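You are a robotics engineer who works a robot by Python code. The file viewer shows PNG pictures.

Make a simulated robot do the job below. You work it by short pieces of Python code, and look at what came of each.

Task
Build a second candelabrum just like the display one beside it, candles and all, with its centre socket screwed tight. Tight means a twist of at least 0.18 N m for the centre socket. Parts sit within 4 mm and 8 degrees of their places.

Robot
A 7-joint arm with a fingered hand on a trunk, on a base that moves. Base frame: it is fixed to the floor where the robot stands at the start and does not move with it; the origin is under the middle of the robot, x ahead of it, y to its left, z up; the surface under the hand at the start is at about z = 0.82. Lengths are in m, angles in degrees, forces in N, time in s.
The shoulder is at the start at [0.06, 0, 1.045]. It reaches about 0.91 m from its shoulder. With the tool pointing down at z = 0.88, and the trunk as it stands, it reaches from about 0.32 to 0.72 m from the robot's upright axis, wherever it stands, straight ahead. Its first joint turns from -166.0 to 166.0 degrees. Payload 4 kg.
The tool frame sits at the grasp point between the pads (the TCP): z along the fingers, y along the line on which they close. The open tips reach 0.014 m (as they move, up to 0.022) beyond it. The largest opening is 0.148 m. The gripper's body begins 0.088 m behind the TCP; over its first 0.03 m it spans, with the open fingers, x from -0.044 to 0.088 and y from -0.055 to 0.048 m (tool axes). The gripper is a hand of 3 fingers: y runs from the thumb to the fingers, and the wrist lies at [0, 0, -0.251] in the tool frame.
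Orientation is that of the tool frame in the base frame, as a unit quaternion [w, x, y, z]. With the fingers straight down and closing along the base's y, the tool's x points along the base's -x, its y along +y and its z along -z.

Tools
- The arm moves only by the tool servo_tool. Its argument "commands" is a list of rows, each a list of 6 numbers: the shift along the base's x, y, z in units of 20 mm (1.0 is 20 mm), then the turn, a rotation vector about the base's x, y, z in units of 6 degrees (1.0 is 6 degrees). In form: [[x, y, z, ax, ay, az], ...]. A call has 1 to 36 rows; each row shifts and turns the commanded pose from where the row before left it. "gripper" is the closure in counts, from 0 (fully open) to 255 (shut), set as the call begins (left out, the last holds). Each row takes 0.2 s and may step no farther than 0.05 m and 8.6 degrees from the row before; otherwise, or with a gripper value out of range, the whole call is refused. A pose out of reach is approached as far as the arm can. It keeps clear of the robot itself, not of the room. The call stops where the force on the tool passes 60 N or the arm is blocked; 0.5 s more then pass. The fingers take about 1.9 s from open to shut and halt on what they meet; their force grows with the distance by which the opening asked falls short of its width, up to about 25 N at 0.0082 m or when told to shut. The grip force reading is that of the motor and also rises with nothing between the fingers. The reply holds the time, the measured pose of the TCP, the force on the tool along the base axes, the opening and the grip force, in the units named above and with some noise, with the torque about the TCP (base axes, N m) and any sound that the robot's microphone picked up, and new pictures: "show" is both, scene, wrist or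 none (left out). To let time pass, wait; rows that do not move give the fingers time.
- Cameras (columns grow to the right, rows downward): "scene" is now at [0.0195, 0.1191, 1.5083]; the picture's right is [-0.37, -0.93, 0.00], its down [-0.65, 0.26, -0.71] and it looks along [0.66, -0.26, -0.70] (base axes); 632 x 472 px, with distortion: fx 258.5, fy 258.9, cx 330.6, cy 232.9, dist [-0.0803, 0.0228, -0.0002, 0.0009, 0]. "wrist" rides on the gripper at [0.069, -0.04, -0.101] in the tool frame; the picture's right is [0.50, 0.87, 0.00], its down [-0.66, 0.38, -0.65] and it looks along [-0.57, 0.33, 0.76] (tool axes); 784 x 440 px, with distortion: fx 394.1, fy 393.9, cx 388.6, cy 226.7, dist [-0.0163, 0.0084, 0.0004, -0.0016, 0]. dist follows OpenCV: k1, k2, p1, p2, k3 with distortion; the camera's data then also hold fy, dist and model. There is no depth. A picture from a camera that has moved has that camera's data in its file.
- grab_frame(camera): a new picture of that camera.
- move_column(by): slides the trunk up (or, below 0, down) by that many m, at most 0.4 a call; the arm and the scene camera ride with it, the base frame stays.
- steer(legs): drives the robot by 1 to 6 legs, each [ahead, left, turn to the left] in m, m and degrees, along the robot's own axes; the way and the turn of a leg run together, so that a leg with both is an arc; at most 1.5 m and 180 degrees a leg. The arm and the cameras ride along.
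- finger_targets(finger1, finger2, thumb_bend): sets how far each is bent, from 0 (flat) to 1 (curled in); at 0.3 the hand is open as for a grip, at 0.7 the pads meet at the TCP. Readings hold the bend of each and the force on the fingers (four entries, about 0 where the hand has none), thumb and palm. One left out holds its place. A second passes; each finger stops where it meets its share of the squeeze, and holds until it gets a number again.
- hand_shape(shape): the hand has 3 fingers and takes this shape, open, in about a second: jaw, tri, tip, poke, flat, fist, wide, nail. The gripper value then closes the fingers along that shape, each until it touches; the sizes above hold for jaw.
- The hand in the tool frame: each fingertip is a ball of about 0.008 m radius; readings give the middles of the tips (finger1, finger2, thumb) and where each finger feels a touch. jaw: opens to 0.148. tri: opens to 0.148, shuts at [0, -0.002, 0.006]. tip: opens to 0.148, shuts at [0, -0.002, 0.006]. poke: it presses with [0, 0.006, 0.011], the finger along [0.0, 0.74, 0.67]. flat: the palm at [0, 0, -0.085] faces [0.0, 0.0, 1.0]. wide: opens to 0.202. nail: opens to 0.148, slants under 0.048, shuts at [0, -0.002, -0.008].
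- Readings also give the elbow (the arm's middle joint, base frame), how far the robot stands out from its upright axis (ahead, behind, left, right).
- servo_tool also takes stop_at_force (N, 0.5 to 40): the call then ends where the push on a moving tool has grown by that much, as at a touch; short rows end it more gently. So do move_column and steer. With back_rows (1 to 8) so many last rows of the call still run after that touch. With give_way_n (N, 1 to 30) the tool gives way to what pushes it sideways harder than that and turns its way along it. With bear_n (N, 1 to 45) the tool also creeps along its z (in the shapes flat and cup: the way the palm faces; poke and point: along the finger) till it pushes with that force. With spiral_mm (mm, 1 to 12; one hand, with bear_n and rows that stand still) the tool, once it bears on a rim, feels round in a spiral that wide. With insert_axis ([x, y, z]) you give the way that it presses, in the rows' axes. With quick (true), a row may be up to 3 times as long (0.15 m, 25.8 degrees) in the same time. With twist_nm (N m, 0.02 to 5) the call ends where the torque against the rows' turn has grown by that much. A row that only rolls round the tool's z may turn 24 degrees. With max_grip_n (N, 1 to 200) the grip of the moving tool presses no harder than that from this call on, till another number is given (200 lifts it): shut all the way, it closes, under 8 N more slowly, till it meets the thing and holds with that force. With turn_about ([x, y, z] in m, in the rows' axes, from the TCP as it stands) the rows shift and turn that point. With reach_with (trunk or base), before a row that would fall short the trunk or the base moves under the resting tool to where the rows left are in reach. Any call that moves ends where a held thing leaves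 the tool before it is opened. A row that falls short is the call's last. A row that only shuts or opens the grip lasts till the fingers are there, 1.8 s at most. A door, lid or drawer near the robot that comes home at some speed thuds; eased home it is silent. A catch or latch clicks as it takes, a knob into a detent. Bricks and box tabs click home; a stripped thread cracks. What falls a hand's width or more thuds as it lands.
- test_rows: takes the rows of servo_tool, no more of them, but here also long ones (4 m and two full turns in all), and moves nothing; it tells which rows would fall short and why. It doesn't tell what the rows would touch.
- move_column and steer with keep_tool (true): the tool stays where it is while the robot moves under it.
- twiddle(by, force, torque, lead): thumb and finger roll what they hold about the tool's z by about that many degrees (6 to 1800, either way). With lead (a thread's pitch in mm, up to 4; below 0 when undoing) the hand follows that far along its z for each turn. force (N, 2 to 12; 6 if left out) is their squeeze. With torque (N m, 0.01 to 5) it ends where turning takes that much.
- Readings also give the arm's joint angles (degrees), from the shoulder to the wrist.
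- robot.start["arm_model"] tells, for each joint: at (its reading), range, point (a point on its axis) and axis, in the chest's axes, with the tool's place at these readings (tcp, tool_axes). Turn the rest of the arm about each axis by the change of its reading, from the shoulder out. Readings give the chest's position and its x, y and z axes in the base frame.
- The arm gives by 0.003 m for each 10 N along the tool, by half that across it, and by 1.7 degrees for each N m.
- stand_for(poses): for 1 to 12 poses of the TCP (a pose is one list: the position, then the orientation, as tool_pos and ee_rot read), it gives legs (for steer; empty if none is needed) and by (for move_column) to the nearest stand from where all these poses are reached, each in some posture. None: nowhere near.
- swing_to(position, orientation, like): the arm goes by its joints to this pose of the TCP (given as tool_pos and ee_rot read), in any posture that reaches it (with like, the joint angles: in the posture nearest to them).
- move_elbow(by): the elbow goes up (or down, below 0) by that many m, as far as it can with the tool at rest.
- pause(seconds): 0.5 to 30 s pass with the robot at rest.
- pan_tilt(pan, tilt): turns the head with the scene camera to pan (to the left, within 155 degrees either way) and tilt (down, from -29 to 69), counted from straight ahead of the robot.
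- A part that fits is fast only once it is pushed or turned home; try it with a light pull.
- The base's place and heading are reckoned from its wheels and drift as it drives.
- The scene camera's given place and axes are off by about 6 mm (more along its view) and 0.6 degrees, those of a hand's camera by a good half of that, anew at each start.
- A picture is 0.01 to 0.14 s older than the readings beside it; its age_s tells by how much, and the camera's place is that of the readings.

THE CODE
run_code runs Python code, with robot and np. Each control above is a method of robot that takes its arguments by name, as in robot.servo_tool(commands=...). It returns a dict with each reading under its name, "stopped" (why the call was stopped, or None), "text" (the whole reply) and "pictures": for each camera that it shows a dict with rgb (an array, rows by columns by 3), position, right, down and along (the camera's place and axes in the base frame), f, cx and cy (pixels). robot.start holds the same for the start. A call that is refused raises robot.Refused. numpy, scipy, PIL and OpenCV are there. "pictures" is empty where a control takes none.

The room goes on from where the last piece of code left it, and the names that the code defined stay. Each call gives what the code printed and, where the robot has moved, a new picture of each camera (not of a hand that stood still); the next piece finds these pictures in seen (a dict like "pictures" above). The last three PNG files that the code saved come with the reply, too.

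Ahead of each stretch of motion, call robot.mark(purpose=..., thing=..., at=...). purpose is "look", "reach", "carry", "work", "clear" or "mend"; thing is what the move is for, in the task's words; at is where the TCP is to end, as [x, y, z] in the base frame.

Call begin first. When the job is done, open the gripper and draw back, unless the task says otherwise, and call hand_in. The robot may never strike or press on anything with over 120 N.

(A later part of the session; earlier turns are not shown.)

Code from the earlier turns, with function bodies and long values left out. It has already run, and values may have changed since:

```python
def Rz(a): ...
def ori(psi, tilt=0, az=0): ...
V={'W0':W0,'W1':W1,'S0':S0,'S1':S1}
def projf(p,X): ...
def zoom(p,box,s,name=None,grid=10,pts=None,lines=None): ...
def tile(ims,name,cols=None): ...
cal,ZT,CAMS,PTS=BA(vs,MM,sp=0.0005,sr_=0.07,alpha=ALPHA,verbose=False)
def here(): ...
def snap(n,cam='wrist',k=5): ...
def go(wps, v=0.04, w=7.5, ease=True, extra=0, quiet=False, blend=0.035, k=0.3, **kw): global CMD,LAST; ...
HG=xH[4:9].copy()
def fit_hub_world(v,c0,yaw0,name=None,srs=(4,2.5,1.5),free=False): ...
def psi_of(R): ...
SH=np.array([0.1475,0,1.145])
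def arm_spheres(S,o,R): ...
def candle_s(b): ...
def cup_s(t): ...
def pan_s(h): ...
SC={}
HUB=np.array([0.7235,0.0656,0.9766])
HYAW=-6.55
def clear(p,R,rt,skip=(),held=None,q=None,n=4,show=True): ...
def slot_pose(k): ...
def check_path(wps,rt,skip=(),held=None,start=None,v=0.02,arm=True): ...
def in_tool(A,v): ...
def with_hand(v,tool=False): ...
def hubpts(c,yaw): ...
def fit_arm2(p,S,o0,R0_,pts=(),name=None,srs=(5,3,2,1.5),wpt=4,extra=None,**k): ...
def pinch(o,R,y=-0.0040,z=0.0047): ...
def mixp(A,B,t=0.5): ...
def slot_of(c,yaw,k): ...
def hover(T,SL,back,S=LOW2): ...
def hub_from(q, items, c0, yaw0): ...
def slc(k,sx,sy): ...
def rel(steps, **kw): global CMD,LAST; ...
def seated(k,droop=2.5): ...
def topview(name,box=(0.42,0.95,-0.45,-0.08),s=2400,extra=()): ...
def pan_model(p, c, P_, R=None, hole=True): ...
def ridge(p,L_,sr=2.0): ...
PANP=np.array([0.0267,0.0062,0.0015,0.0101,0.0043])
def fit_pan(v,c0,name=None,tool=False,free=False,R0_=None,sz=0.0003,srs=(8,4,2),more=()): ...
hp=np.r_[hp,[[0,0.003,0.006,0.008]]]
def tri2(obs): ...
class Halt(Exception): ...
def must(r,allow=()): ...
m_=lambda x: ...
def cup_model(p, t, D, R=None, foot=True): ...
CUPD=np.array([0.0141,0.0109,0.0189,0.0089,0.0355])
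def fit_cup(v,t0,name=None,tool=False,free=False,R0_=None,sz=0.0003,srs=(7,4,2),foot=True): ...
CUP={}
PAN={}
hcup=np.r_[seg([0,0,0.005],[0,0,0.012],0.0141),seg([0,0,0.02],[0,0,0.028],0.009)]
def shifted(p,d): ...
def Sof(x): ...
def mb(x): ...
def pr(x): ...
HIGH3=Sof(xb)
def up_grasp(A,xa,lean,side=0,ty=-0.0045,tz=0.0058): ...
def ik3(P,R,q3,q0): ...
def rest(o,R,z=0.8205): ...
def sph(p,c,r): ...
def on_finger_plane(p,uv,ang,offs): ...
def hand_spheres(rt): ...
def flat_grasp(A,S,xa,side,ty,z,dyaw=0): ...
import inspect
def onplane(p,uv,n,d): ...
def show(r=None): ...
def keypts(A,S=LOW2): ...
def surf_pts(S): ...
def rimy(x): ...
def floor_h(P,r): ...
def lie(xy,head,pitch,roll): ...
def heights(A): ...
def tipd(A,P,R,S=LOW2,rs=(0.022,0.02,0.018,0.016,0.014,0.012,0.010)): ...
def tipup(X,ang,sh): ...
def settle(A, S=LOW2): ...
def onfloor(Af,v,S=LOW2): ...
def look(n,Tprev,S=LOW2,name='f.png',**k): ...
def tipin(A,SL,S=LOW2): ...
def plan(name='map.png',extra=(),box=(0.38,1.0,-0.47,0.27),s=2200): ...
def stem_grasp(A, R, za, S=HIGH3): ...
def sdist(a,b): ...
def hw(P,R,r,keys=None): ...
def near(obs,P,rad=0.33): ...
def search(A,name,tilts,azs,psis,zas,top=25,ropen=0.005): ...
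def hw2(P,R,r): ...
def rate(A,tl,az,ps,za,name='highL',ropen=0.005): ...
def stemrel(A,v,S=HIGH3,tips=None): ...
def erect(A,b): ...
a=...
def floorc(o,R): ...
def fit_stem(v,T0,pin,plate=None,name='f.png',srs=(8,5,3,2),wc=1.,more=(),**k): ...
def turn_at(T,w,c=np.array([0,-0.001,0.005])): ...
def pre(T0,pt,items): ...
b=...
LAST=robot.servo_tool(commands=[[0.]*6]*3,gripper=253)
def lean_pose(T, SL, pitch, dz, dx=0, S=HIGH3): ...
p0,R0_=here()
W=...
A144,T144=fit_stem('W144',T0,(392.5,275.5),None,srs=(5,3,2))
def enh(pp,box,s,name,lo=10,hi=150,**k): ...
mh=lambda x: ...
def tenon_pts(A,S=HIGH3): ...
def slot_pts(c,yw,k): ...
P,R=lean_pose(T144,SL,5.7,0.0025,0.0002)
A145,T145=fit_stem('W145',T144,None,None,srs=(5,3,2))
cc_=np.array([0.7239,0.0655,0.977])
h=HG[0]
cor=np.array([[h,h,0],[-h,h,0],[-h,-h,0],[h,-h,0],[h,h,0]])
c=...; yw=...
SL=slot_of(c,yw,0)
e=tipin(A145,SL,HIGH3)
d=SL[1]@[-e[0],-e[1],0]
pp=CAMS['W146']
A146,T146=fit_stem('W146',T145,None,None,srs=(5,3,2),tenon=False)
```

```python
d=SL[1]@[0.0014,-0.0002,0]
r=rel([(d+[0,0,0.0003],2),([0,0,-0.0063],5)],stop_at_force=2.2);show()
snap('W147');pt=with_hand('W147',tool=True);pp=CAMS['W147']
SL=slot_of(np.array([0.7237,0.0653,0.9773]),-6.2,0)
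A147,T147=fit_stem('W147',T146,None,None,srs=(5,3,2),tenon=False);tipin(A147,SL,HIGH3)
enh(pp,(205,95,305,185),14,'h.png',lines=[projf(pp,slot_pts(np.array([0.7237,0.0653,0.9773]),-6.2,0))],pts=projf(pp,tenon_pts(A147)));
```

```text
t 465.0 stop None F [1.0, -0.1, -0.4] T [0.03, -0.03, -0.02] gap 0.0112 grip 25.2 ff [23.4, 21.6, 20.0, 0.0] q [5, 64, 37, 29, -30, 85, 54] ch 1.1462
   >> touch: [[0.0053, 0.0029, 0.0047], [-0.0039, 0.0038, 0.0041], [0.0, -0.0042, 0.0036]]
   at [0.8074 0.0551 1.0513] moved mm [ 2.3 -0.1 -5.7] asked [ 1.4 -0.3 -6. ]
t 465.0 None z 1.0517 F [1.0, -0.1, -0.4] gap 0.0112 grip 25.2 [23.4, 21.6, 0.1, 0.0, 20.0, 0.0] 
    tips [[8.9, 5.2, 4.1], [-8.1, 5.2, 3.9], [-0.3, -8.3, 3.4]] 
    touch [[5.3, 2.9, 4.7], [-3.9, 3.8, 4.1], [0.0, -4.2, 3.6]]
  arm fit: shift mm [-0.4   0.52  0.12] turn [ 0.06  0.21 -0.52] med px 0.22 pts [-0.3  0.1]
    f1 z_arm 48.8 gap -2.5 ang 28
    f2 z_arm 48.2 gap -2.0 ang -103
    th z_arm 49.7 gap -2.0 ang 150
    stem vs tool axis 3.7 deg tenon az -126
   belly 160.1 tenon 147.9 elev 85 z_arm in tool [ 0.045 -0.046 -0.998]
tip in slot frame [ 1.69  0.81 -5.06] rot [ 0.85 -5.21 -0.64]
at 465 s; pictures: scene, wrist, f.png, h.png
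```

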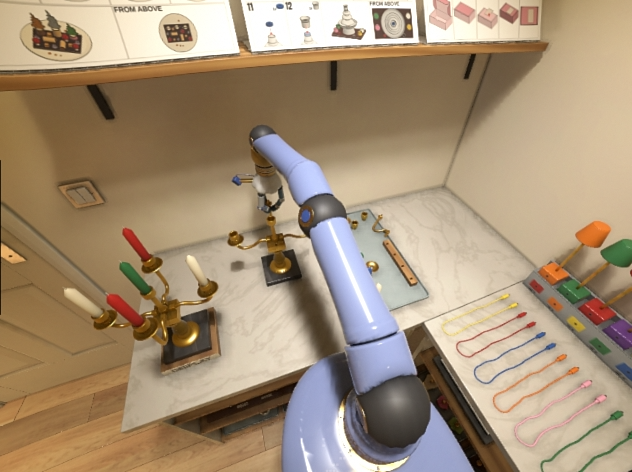

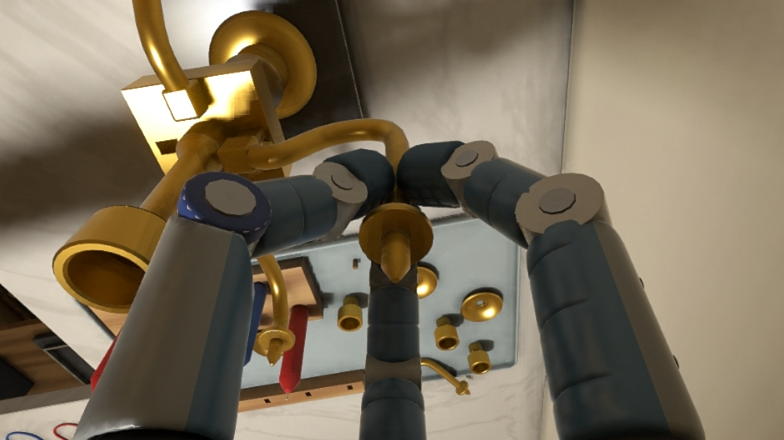

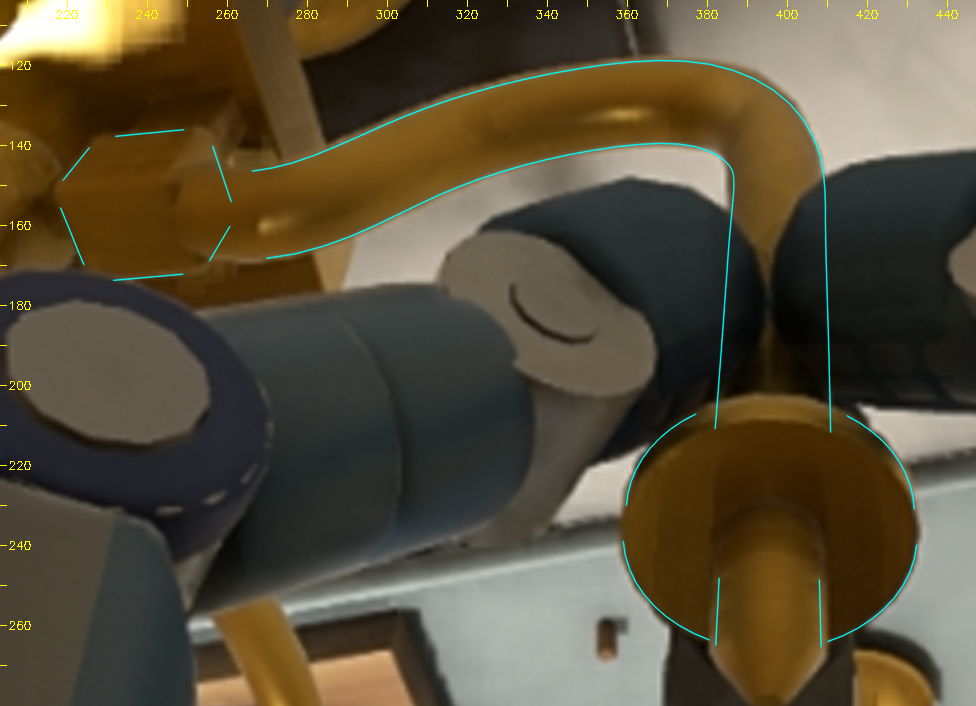

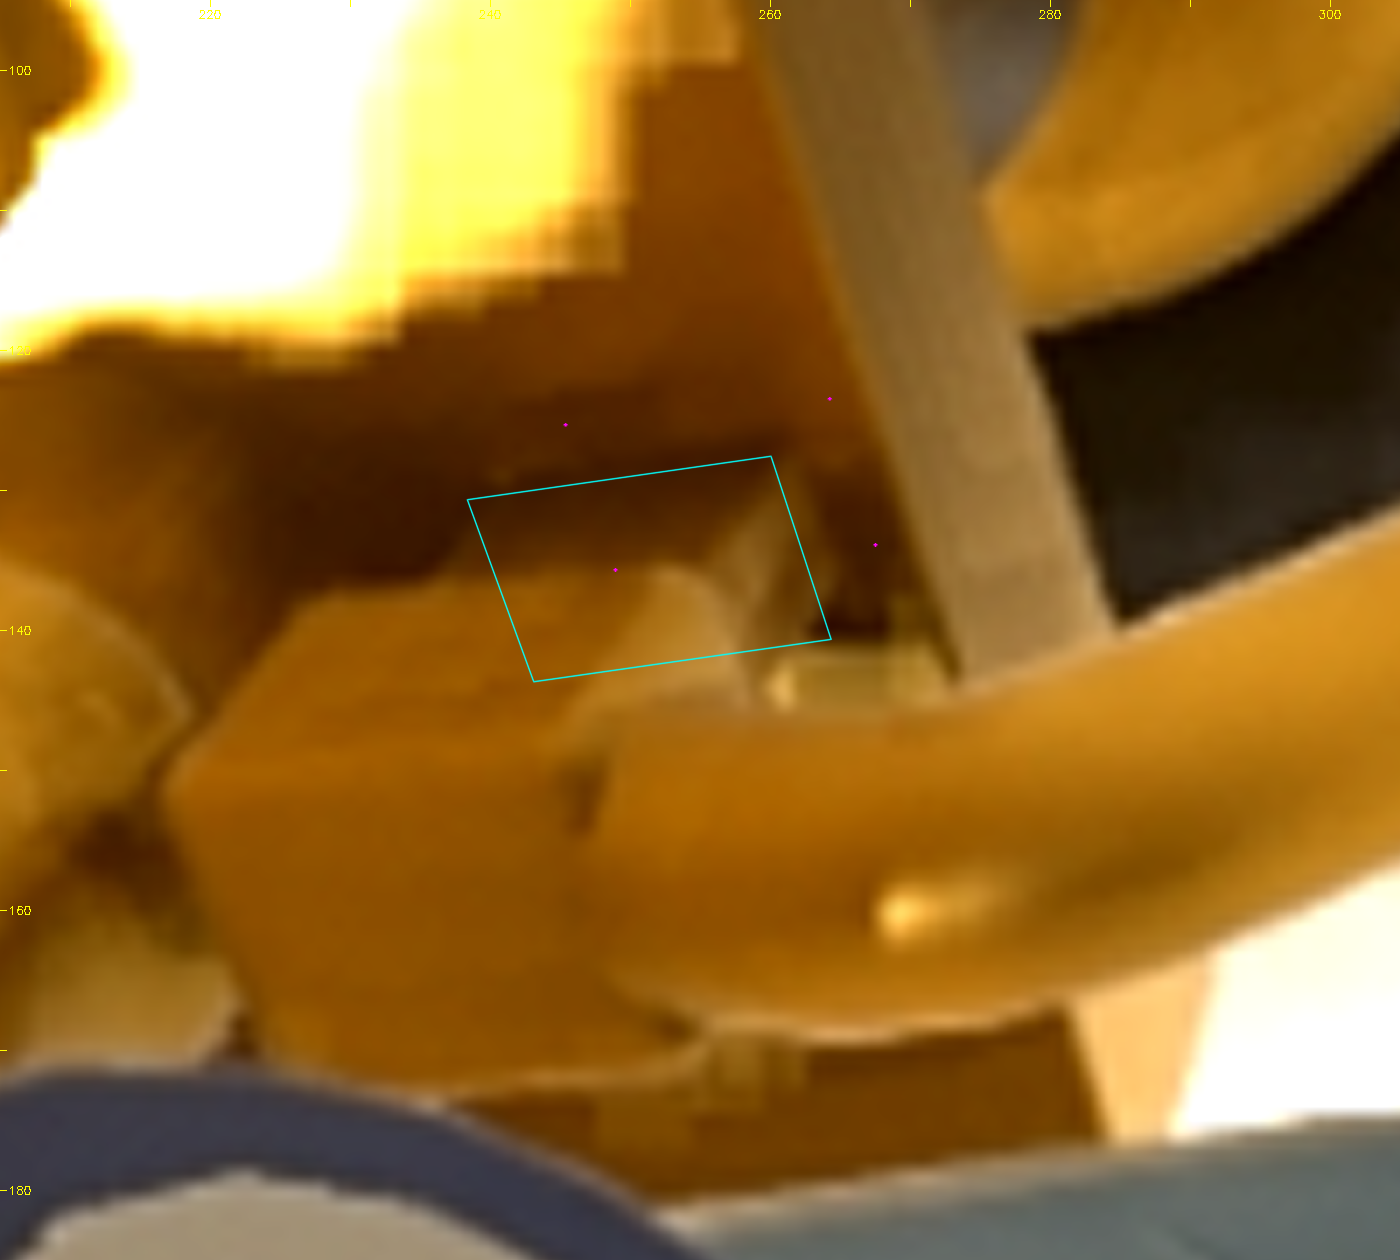

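```python
d1=SL[1]@[0.0050,0.0009,-0.0075];d2=SL[1]@[0.0007,0,-0.010];d3=np.array([0,0,-0.0065])
r=rel([(d1,4),(d2,4),(d3,4)],stop_at_force=3.5);show()
snap('W148');pt=with_hand('W148',tool=True);pp=CAMS['W148']
T0=in_tool((SL[0]+[0,0,0.0],SL[1]),'W148')
A148,T148=fit_stem('W148',T0,None,None,srs=(8,5,3,2),tenon=False);tipin(A148,SL,HIGH3)
enh(pp,(195,95,315,205),12,'h.png',lines=[projf(pp,slot_pts(np.array([0.7237,0.0653,0.9773]),-6.2,0))]);
```

```text
t 467.9 stop stopped in row 12: the force on the tool changed by as much as was asked; the commanded pose now lies on the row's line, as far along as the tool got F [0.3, -0.4, 0.5] T [-0.05, 0.04, 0.04] gap 0.0112 grip 25.0 ff [23.2, 22.2, 20.2, 0.0] q [4, 67, 36, 28, -30, 84, 54] ch 1.1461
   >> touch: [[0.0053, 0.0025, 0.0039], [-0.0037, 0.0048, 0.0045], [-0.0001, -0.003, 0.0036]]
   >> stopped in row 12: the force on the tool changed by as much as was asked; the commanded pose now lies on the row's line, as far along as the tool got
   at [0.8126 0.0548 1.0318] moved mm [  5.1  -0.4 -19.5] asked [  5.8   0.3 -24. ]
t 467.9 stopped in row 12: the force on the tool changed by as much as was asked; the commanded pose now lies on the row's line, as far along as the tool got z 1.0319 F [0.3, -0.4, 0.5] gap 0.0112 grip 25.0 [23.2, 22.2, 0.0, 0.0, 20.2, 0.0] 
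    tips [[8.9, 5.2, 4.1], [-8.2, 5.9, 3.8], [-0.3, -8.3, 3.4]] 
    touch [[5.3, 2.5, 3.9], [-3.7, 4.8, 4.5], [-0.1, -3.0, 3.6]]
  arm fit: shift mm [ 0.8   0.6  -1.64] turn [-0.17  0.69  0.25] med px 0.23 pts [-0.1 -0.2]
    f1 z_arm 49.0 gap -2.7 ang 27
    f2 z_arm 47.6 gap -1.4 ang -100
    th z_arm 48.6 gap -2.0 ang 151
    stem vs tool axis 5.7 deg tenon az -126
   belly 142.3 tenon 134.3 elev 89 z_arm in tool [ 0.099  0.017 -0.995]
tip in slot frame [  1.01   0.32 -18.68] rot [ 0.47 -0.53 -0.25]
at 468 s; pictures: scene, wrist, f.png, h.png
```

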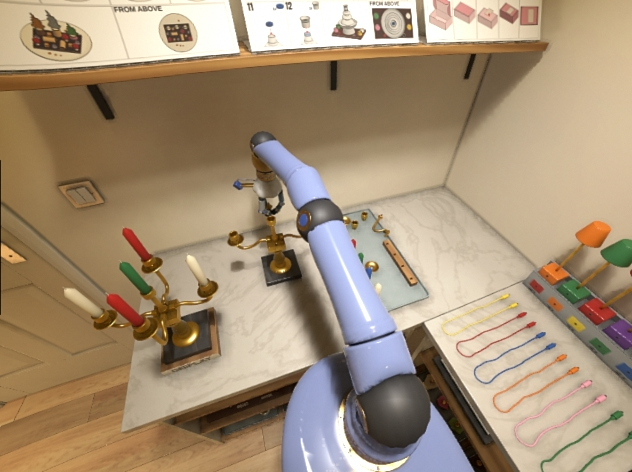

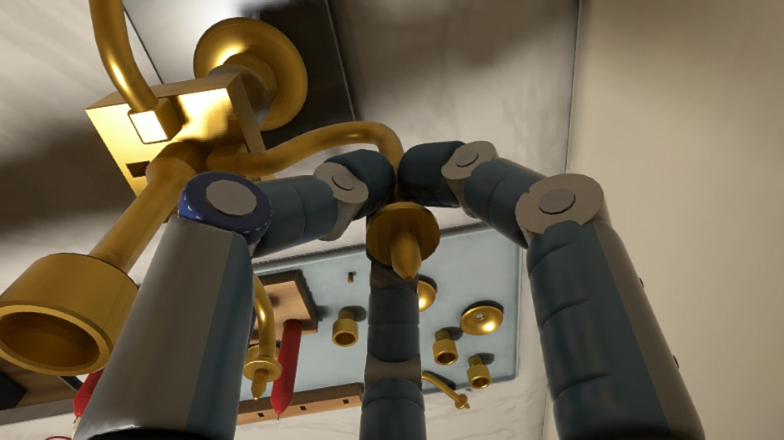

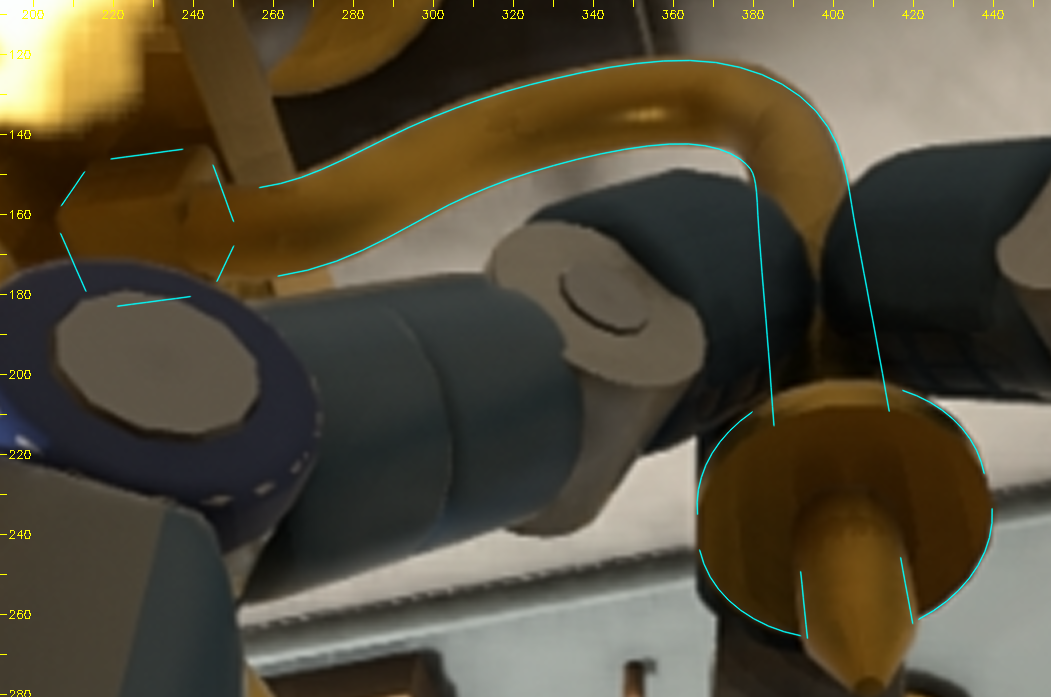

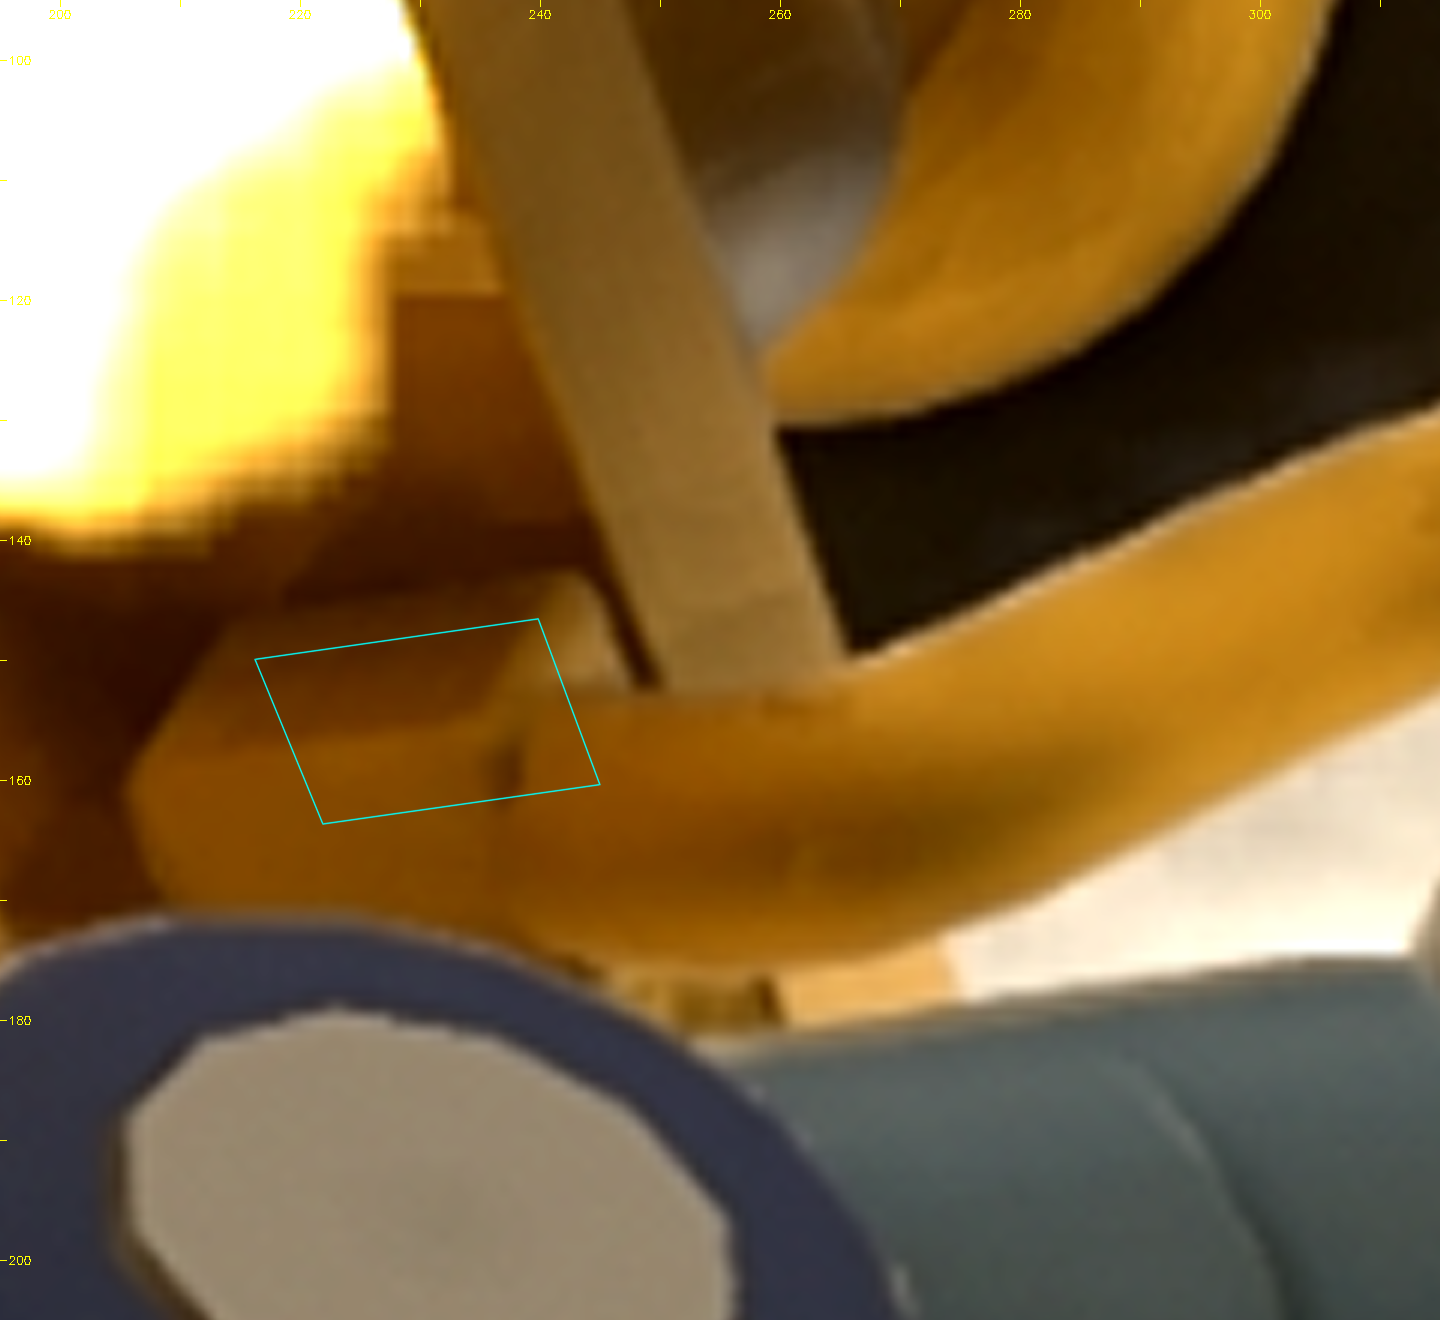

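```python
SL0=slot_pose(0);SC['highL']=arm_spheres(HIGH3,*SL0)
pinF=A148[0]+A148[1]@[HIGH3['L'],0,HIGH3['H']];print('plate',pinF,SL0[0]+SL0[1]@[HIGH3['L'],0,HIGH3['H']])
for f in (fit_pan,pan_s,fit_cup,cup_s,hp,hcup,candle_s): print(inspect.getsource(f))
print(PAN,CUP)
CMD=None;p0,R0_=here();print(psi_of(R0_))
clear(p0,R0_,0.025,n=5)
W=[(p0+[0.0005,0,0.036],ori(-133,7.3,0)),(p0+[-0.002,-0.002,0.062],ori(-131,9,0))]
check_path(W,0.025)
```

```text
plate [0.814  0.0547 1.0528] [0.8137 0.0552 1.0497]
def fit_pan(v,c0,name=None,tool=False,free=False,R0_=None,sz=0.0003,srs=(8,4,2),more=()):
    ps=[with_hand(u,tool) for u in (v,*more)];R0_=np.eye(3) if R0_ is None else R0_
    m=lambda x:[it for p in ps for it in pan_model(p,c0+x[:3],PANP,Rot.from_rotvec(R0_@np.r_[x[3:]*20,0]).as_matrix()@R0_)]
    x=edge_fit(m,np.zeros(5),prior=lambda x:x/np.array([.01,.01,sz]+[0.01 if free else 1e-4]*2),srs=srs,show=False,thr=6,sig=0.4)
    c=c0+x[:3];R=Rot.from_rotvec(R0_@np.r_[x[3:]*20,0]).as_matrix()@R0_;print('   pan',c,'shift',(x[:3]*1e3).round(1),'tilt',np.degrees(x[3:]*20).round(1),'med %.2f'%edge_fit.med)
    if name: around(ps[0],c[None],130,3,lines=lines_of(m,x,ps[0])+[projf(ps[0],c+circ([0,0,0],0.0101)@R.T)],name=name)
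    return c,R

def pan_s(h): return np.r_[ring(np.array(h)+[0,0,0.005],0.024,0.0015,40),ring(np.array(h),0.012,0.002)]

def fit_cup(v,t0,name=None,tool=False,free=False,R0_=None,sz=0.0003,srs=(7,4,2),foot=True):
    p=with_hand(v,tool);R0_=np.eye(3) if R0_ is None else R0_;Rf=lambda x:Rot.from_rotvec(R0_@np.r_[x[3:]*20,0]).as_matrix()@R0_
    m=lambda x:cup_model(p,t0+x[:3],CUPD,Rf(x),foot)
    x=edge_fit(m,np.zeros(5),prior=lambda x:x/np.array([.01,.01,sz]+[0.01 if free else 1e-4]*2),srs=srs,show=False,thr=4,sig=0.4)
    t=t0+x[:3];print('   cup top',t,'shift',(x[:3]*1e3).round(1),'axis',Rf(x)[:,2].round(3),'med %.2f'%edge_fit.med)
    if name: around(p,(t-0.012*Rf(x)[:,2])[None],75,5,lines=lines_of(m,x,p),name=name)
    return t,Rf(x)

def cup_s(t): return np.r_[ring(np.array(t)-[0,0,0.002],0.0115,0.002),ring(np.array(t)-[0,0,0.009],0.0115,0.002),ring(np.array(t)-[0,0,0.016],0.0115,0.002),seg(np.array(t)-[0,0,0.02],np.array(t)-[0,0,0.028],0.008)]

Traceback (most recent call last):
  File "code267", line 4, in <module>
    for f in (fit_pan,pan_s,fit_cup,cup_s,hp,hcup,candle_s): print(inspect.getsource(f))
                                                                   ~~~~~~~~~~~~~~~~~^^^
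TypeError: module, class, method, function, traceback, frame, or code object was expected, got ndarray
at 468 s; pictures: none, as the robot has not moved
```

```python
print(hp.shape,hp[:2],hcup.shape,hcup[:2],hcup[-1]); print(PANP,CUPD)
print(PAN,CUP)
CMD=None;p0,R0_=here();print(psi_of(R0_))
clear(p0,R0_,0.025,n=5)
W0=[(p0+[0.0005,0,0.036],ori(-133,7.3,0)),(p0+[-0.002,-0.002,0.064],ori(-130,9,0))]
check_path(W0,0.025)
c2=np.array(PAN['pan2']);u=(c2[:2]-SH[:2]);dist=np.linalg.norm(u);u/=dist;azp=np.degrees(np.arctan2(u[1],u[0]));print(dist,azp)
Pp=np.r_[SH[:2]+u*0.661,0.8395];Rp=ori(-107,1.2,azp)
clear(Pp,Rp,0.045,q=ik3(Pp,Rp,20,np.array([0,75,20,30,-20,80,20.])),n=10)
W1=W0+[(np.array([0.795,-0.05,1.085]),ori(-122,7,-5)),(np.array([0.779,-0.175,0.98]),ori(-110,3,azp)),(Pp+[0,0,0.05],Rp)]
check_path(W1,0.045,skip=('highL',))
```

```text
(31, 4) [[0.025  0.0032 0.006  0.002 ]
 [0.0244 0.0086 0.006  0.002 ]] (5, 4) [[0.     0.     0.005  0.0141]
 [0.     0.     0.012  0.0141]] [0.    0.    0.028 0.009]
[0.0267 0.0062 0.0015 0.0101 0.0043] [0.0141 0.0109 0.0189 0.0089 0.0355]
{'pan1': array([ 0.8653, -0.2657,  0.8268]), 'pan2': array([ 0.7919, -0.2005,  0.8263]), 'pan4': array([ 0.5842, -0.2612,  0.8268])} {'cup1': array([ 0.8495, -0.3533,  0.8595]), 'cup2': array([ 0.8139, -0.2869,  0.8592]), 'cup4': array([ 0.7099, -0.2143,  0.8598])}
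-133.0
   reach 0.658  f1tip/highL 10.5 f1/highL 11.6 f2tip/highL 11.6 thtip/highL 12.0 th/highL 12.6
   path rows 4 max reach 0.658 f1tip/highL 5.1@0 thtip/highL 6.6@1 f2tip/highL 7.3@0 th/highL 7.3@0 f1/highL 7.7@0 f2/highL 9.4@0 q6 max 83 q7 44..47
0.6749144236995678 -17.281037545962388
   reach 0.658 q [ 22  82  20  28 -21  71   5] thtip/floor -0.7 f1tip/floor 0.7 f2tip/floor 0.7 th/floor 4.6 f1/floor 4.9 f2/floor 4.9 f1tip/pan2 5.5 f2tip/pan2 5.9 f1/pan2 9.4 f2/pan2 9.7
   path rows 21 max reach 0.658 th/socket 26.2@3 thtip/cup4 27.8@20 thtip/socket 28.2@3 th/cup4 30.6@20 th/low2 34.8@10 thtip/low2 35.7@10 q6 max 82 q7 0..48
at 468 s; pictures: none, as the robot has not moved
```

```python
r=rel([(SL[1]@[0.0004,0,-0.003],3)],stop_at_force=5);show()
snap('W149');pt=with_hand('W149',tool=True);pp=CAMS['W149']
A149,T149=fit_stem('W149',T148,None,None,srs=(5,3,2),tenon=False);tipin(A149,SL,HIGH3)
a=enh(CAMS['W148'],(195,115,285,185),10,None);b=enh(pp,(195,115,285,185),10,None);tile([a,b],'h.png')
```

```text
t 469.2 stop stopped in row 3: the force on the tool changed by as much as was asked; the commanded pose now lies on the row's line, as far along as the tool got F [1.8, 0.3, 0.8] T [0.01, -0.01, -0.03] gap 0.0112 grip 24.7 ff [23.5, 21.9, 19.5, 0.1] q [5, 66, 36, 28, -30, 84, 54] ch 1.1461
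   >> touch: [[0.0051, 0.0029, 0.0047], [-0.0036, 0.0037, 0.0042], [-0.0003, -0.0039, 0.004]]
   >> stopped in row 3: the force on the tool changed by as much as was asked; the commanded pose now lies on the row's line, as far along as the tool got
   at [0.8125 0.0545 1.0316] moved mm [-0.1 -0.3 -0.2] asked [ 0.4 -0.  -3. ]
t 469.2 stopped in row 3: the force on the tool changed by as much as was asked; the commanded pose now lies on the row's line, as far along as the tool got z 1.0317 F [1.8, 0.3, 0.8] gap 0.0112 grip 24.7 [23.5, 21.9, 0.0, 0.0, 19.5, 0.1] 
    tips [[8.9, 5.2, 4.1], [-8.2, 5.9, 3.8], [-0.3, -8.3, 3.4]] 
    touch [[5.1, 2.9, 4.7], [-3.6, 3.7, 4.2], [-0.3, -3.9, 4.0]]
Traceback (most recent call last):
  File "code269", line 3, in <module>
    snap('W149');pt=with_hand('W149',tool=True);pp=CAMS['W149']
                    ~~~~~~~~~^^^^^^^^^^^^^^^^^^
  File "code89", line 24, in with_hand
    p=dict(intool(v) if tool else CAMS[v]);tp=np.array(V[v]['tips']);p['tips']=V[v]['tips'];h=hand_spheres(np.linalg.norm(tp[:,:2],axis=1))
           ~~~~~~^^^
  File "code30", line 32, in intool
    q=camtool(CAL);q['rgb']=V[v]['rgb'];return q
  File "code19", line 7, in camtool
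    q=dict(W0);q['position']=CAM_T+cal[:3];q['right'],q['down'],q['along']=(Rot.from_rotvec(cal[3:6]).as_matrix()@CAM_R).T;return q
TypeError: unhashable type: 'numpy.ndarray'
at 469 s; pictures: scene, wrist
```

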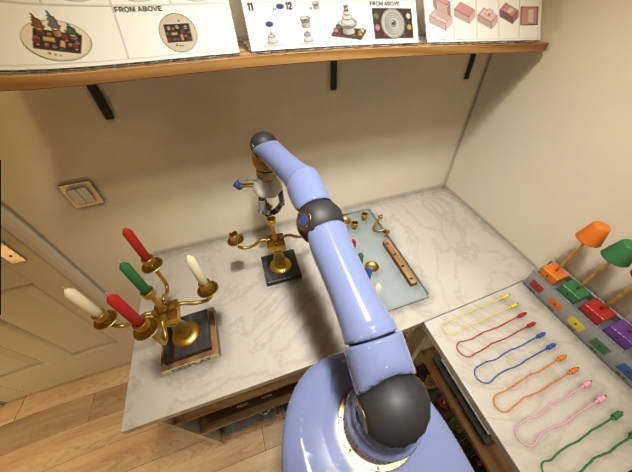

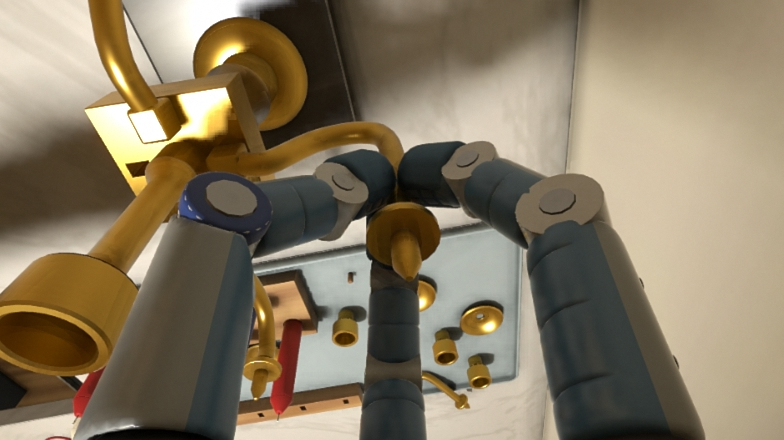

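```python
WR=W0; W0=dict(robot.start['pictures']['wrist'])
import inspect
print(list(V.keys())[-8:]); print(W0.keys())
s=robot.grab_frame(camera='scene')['pictures']['scene']; w=robot.grab_frame(camera='wrist')['pictures']['wrist']
zoom(s,(200,80,500,330),5,'a.png'); zoom(w,(0,0,784,440),2,'b.png',grid=0); plan()
print(SC.keys())
print(here(), LAST['joint angles'])
```

```text
['W142', 'W143', 'W144', 'W145', 'W146', 'W147', 'W148', 'W149']
dict_keys(['position', 'right', 'down', 'along', 'f', 'cx', 'cy', 'fy', 'dist', 'model', 'age_s', 'rgb'])
dict_keys(['white1', 'white2', 'redA', 'redB', 'blue1', 'blue2', 'green', 'cup1', 'cup2', 'cup4', 'pan1', 'pan2', 'pan4', 'low4', 'highL', 'highR', 'rim', 'rack', 'block', 'peg', 'hub', 'socket', 'stem', 'display', 'panL', 'cupL', 'low2', 'base'])
(array([0.8125, 0.0545, 1.0316]), array([[ 0.6783,  0.7292,  0.0899],
       [ 0.7264, -0.684 ,  0.0676],
       [ 0.1108,  0.0194, -0.9937]])) [5.0, 66.9, 36.5, 28.2, -30.3, 84.0, 54.3]
at 469 s; pictures: a.png, b.png, map.png
```

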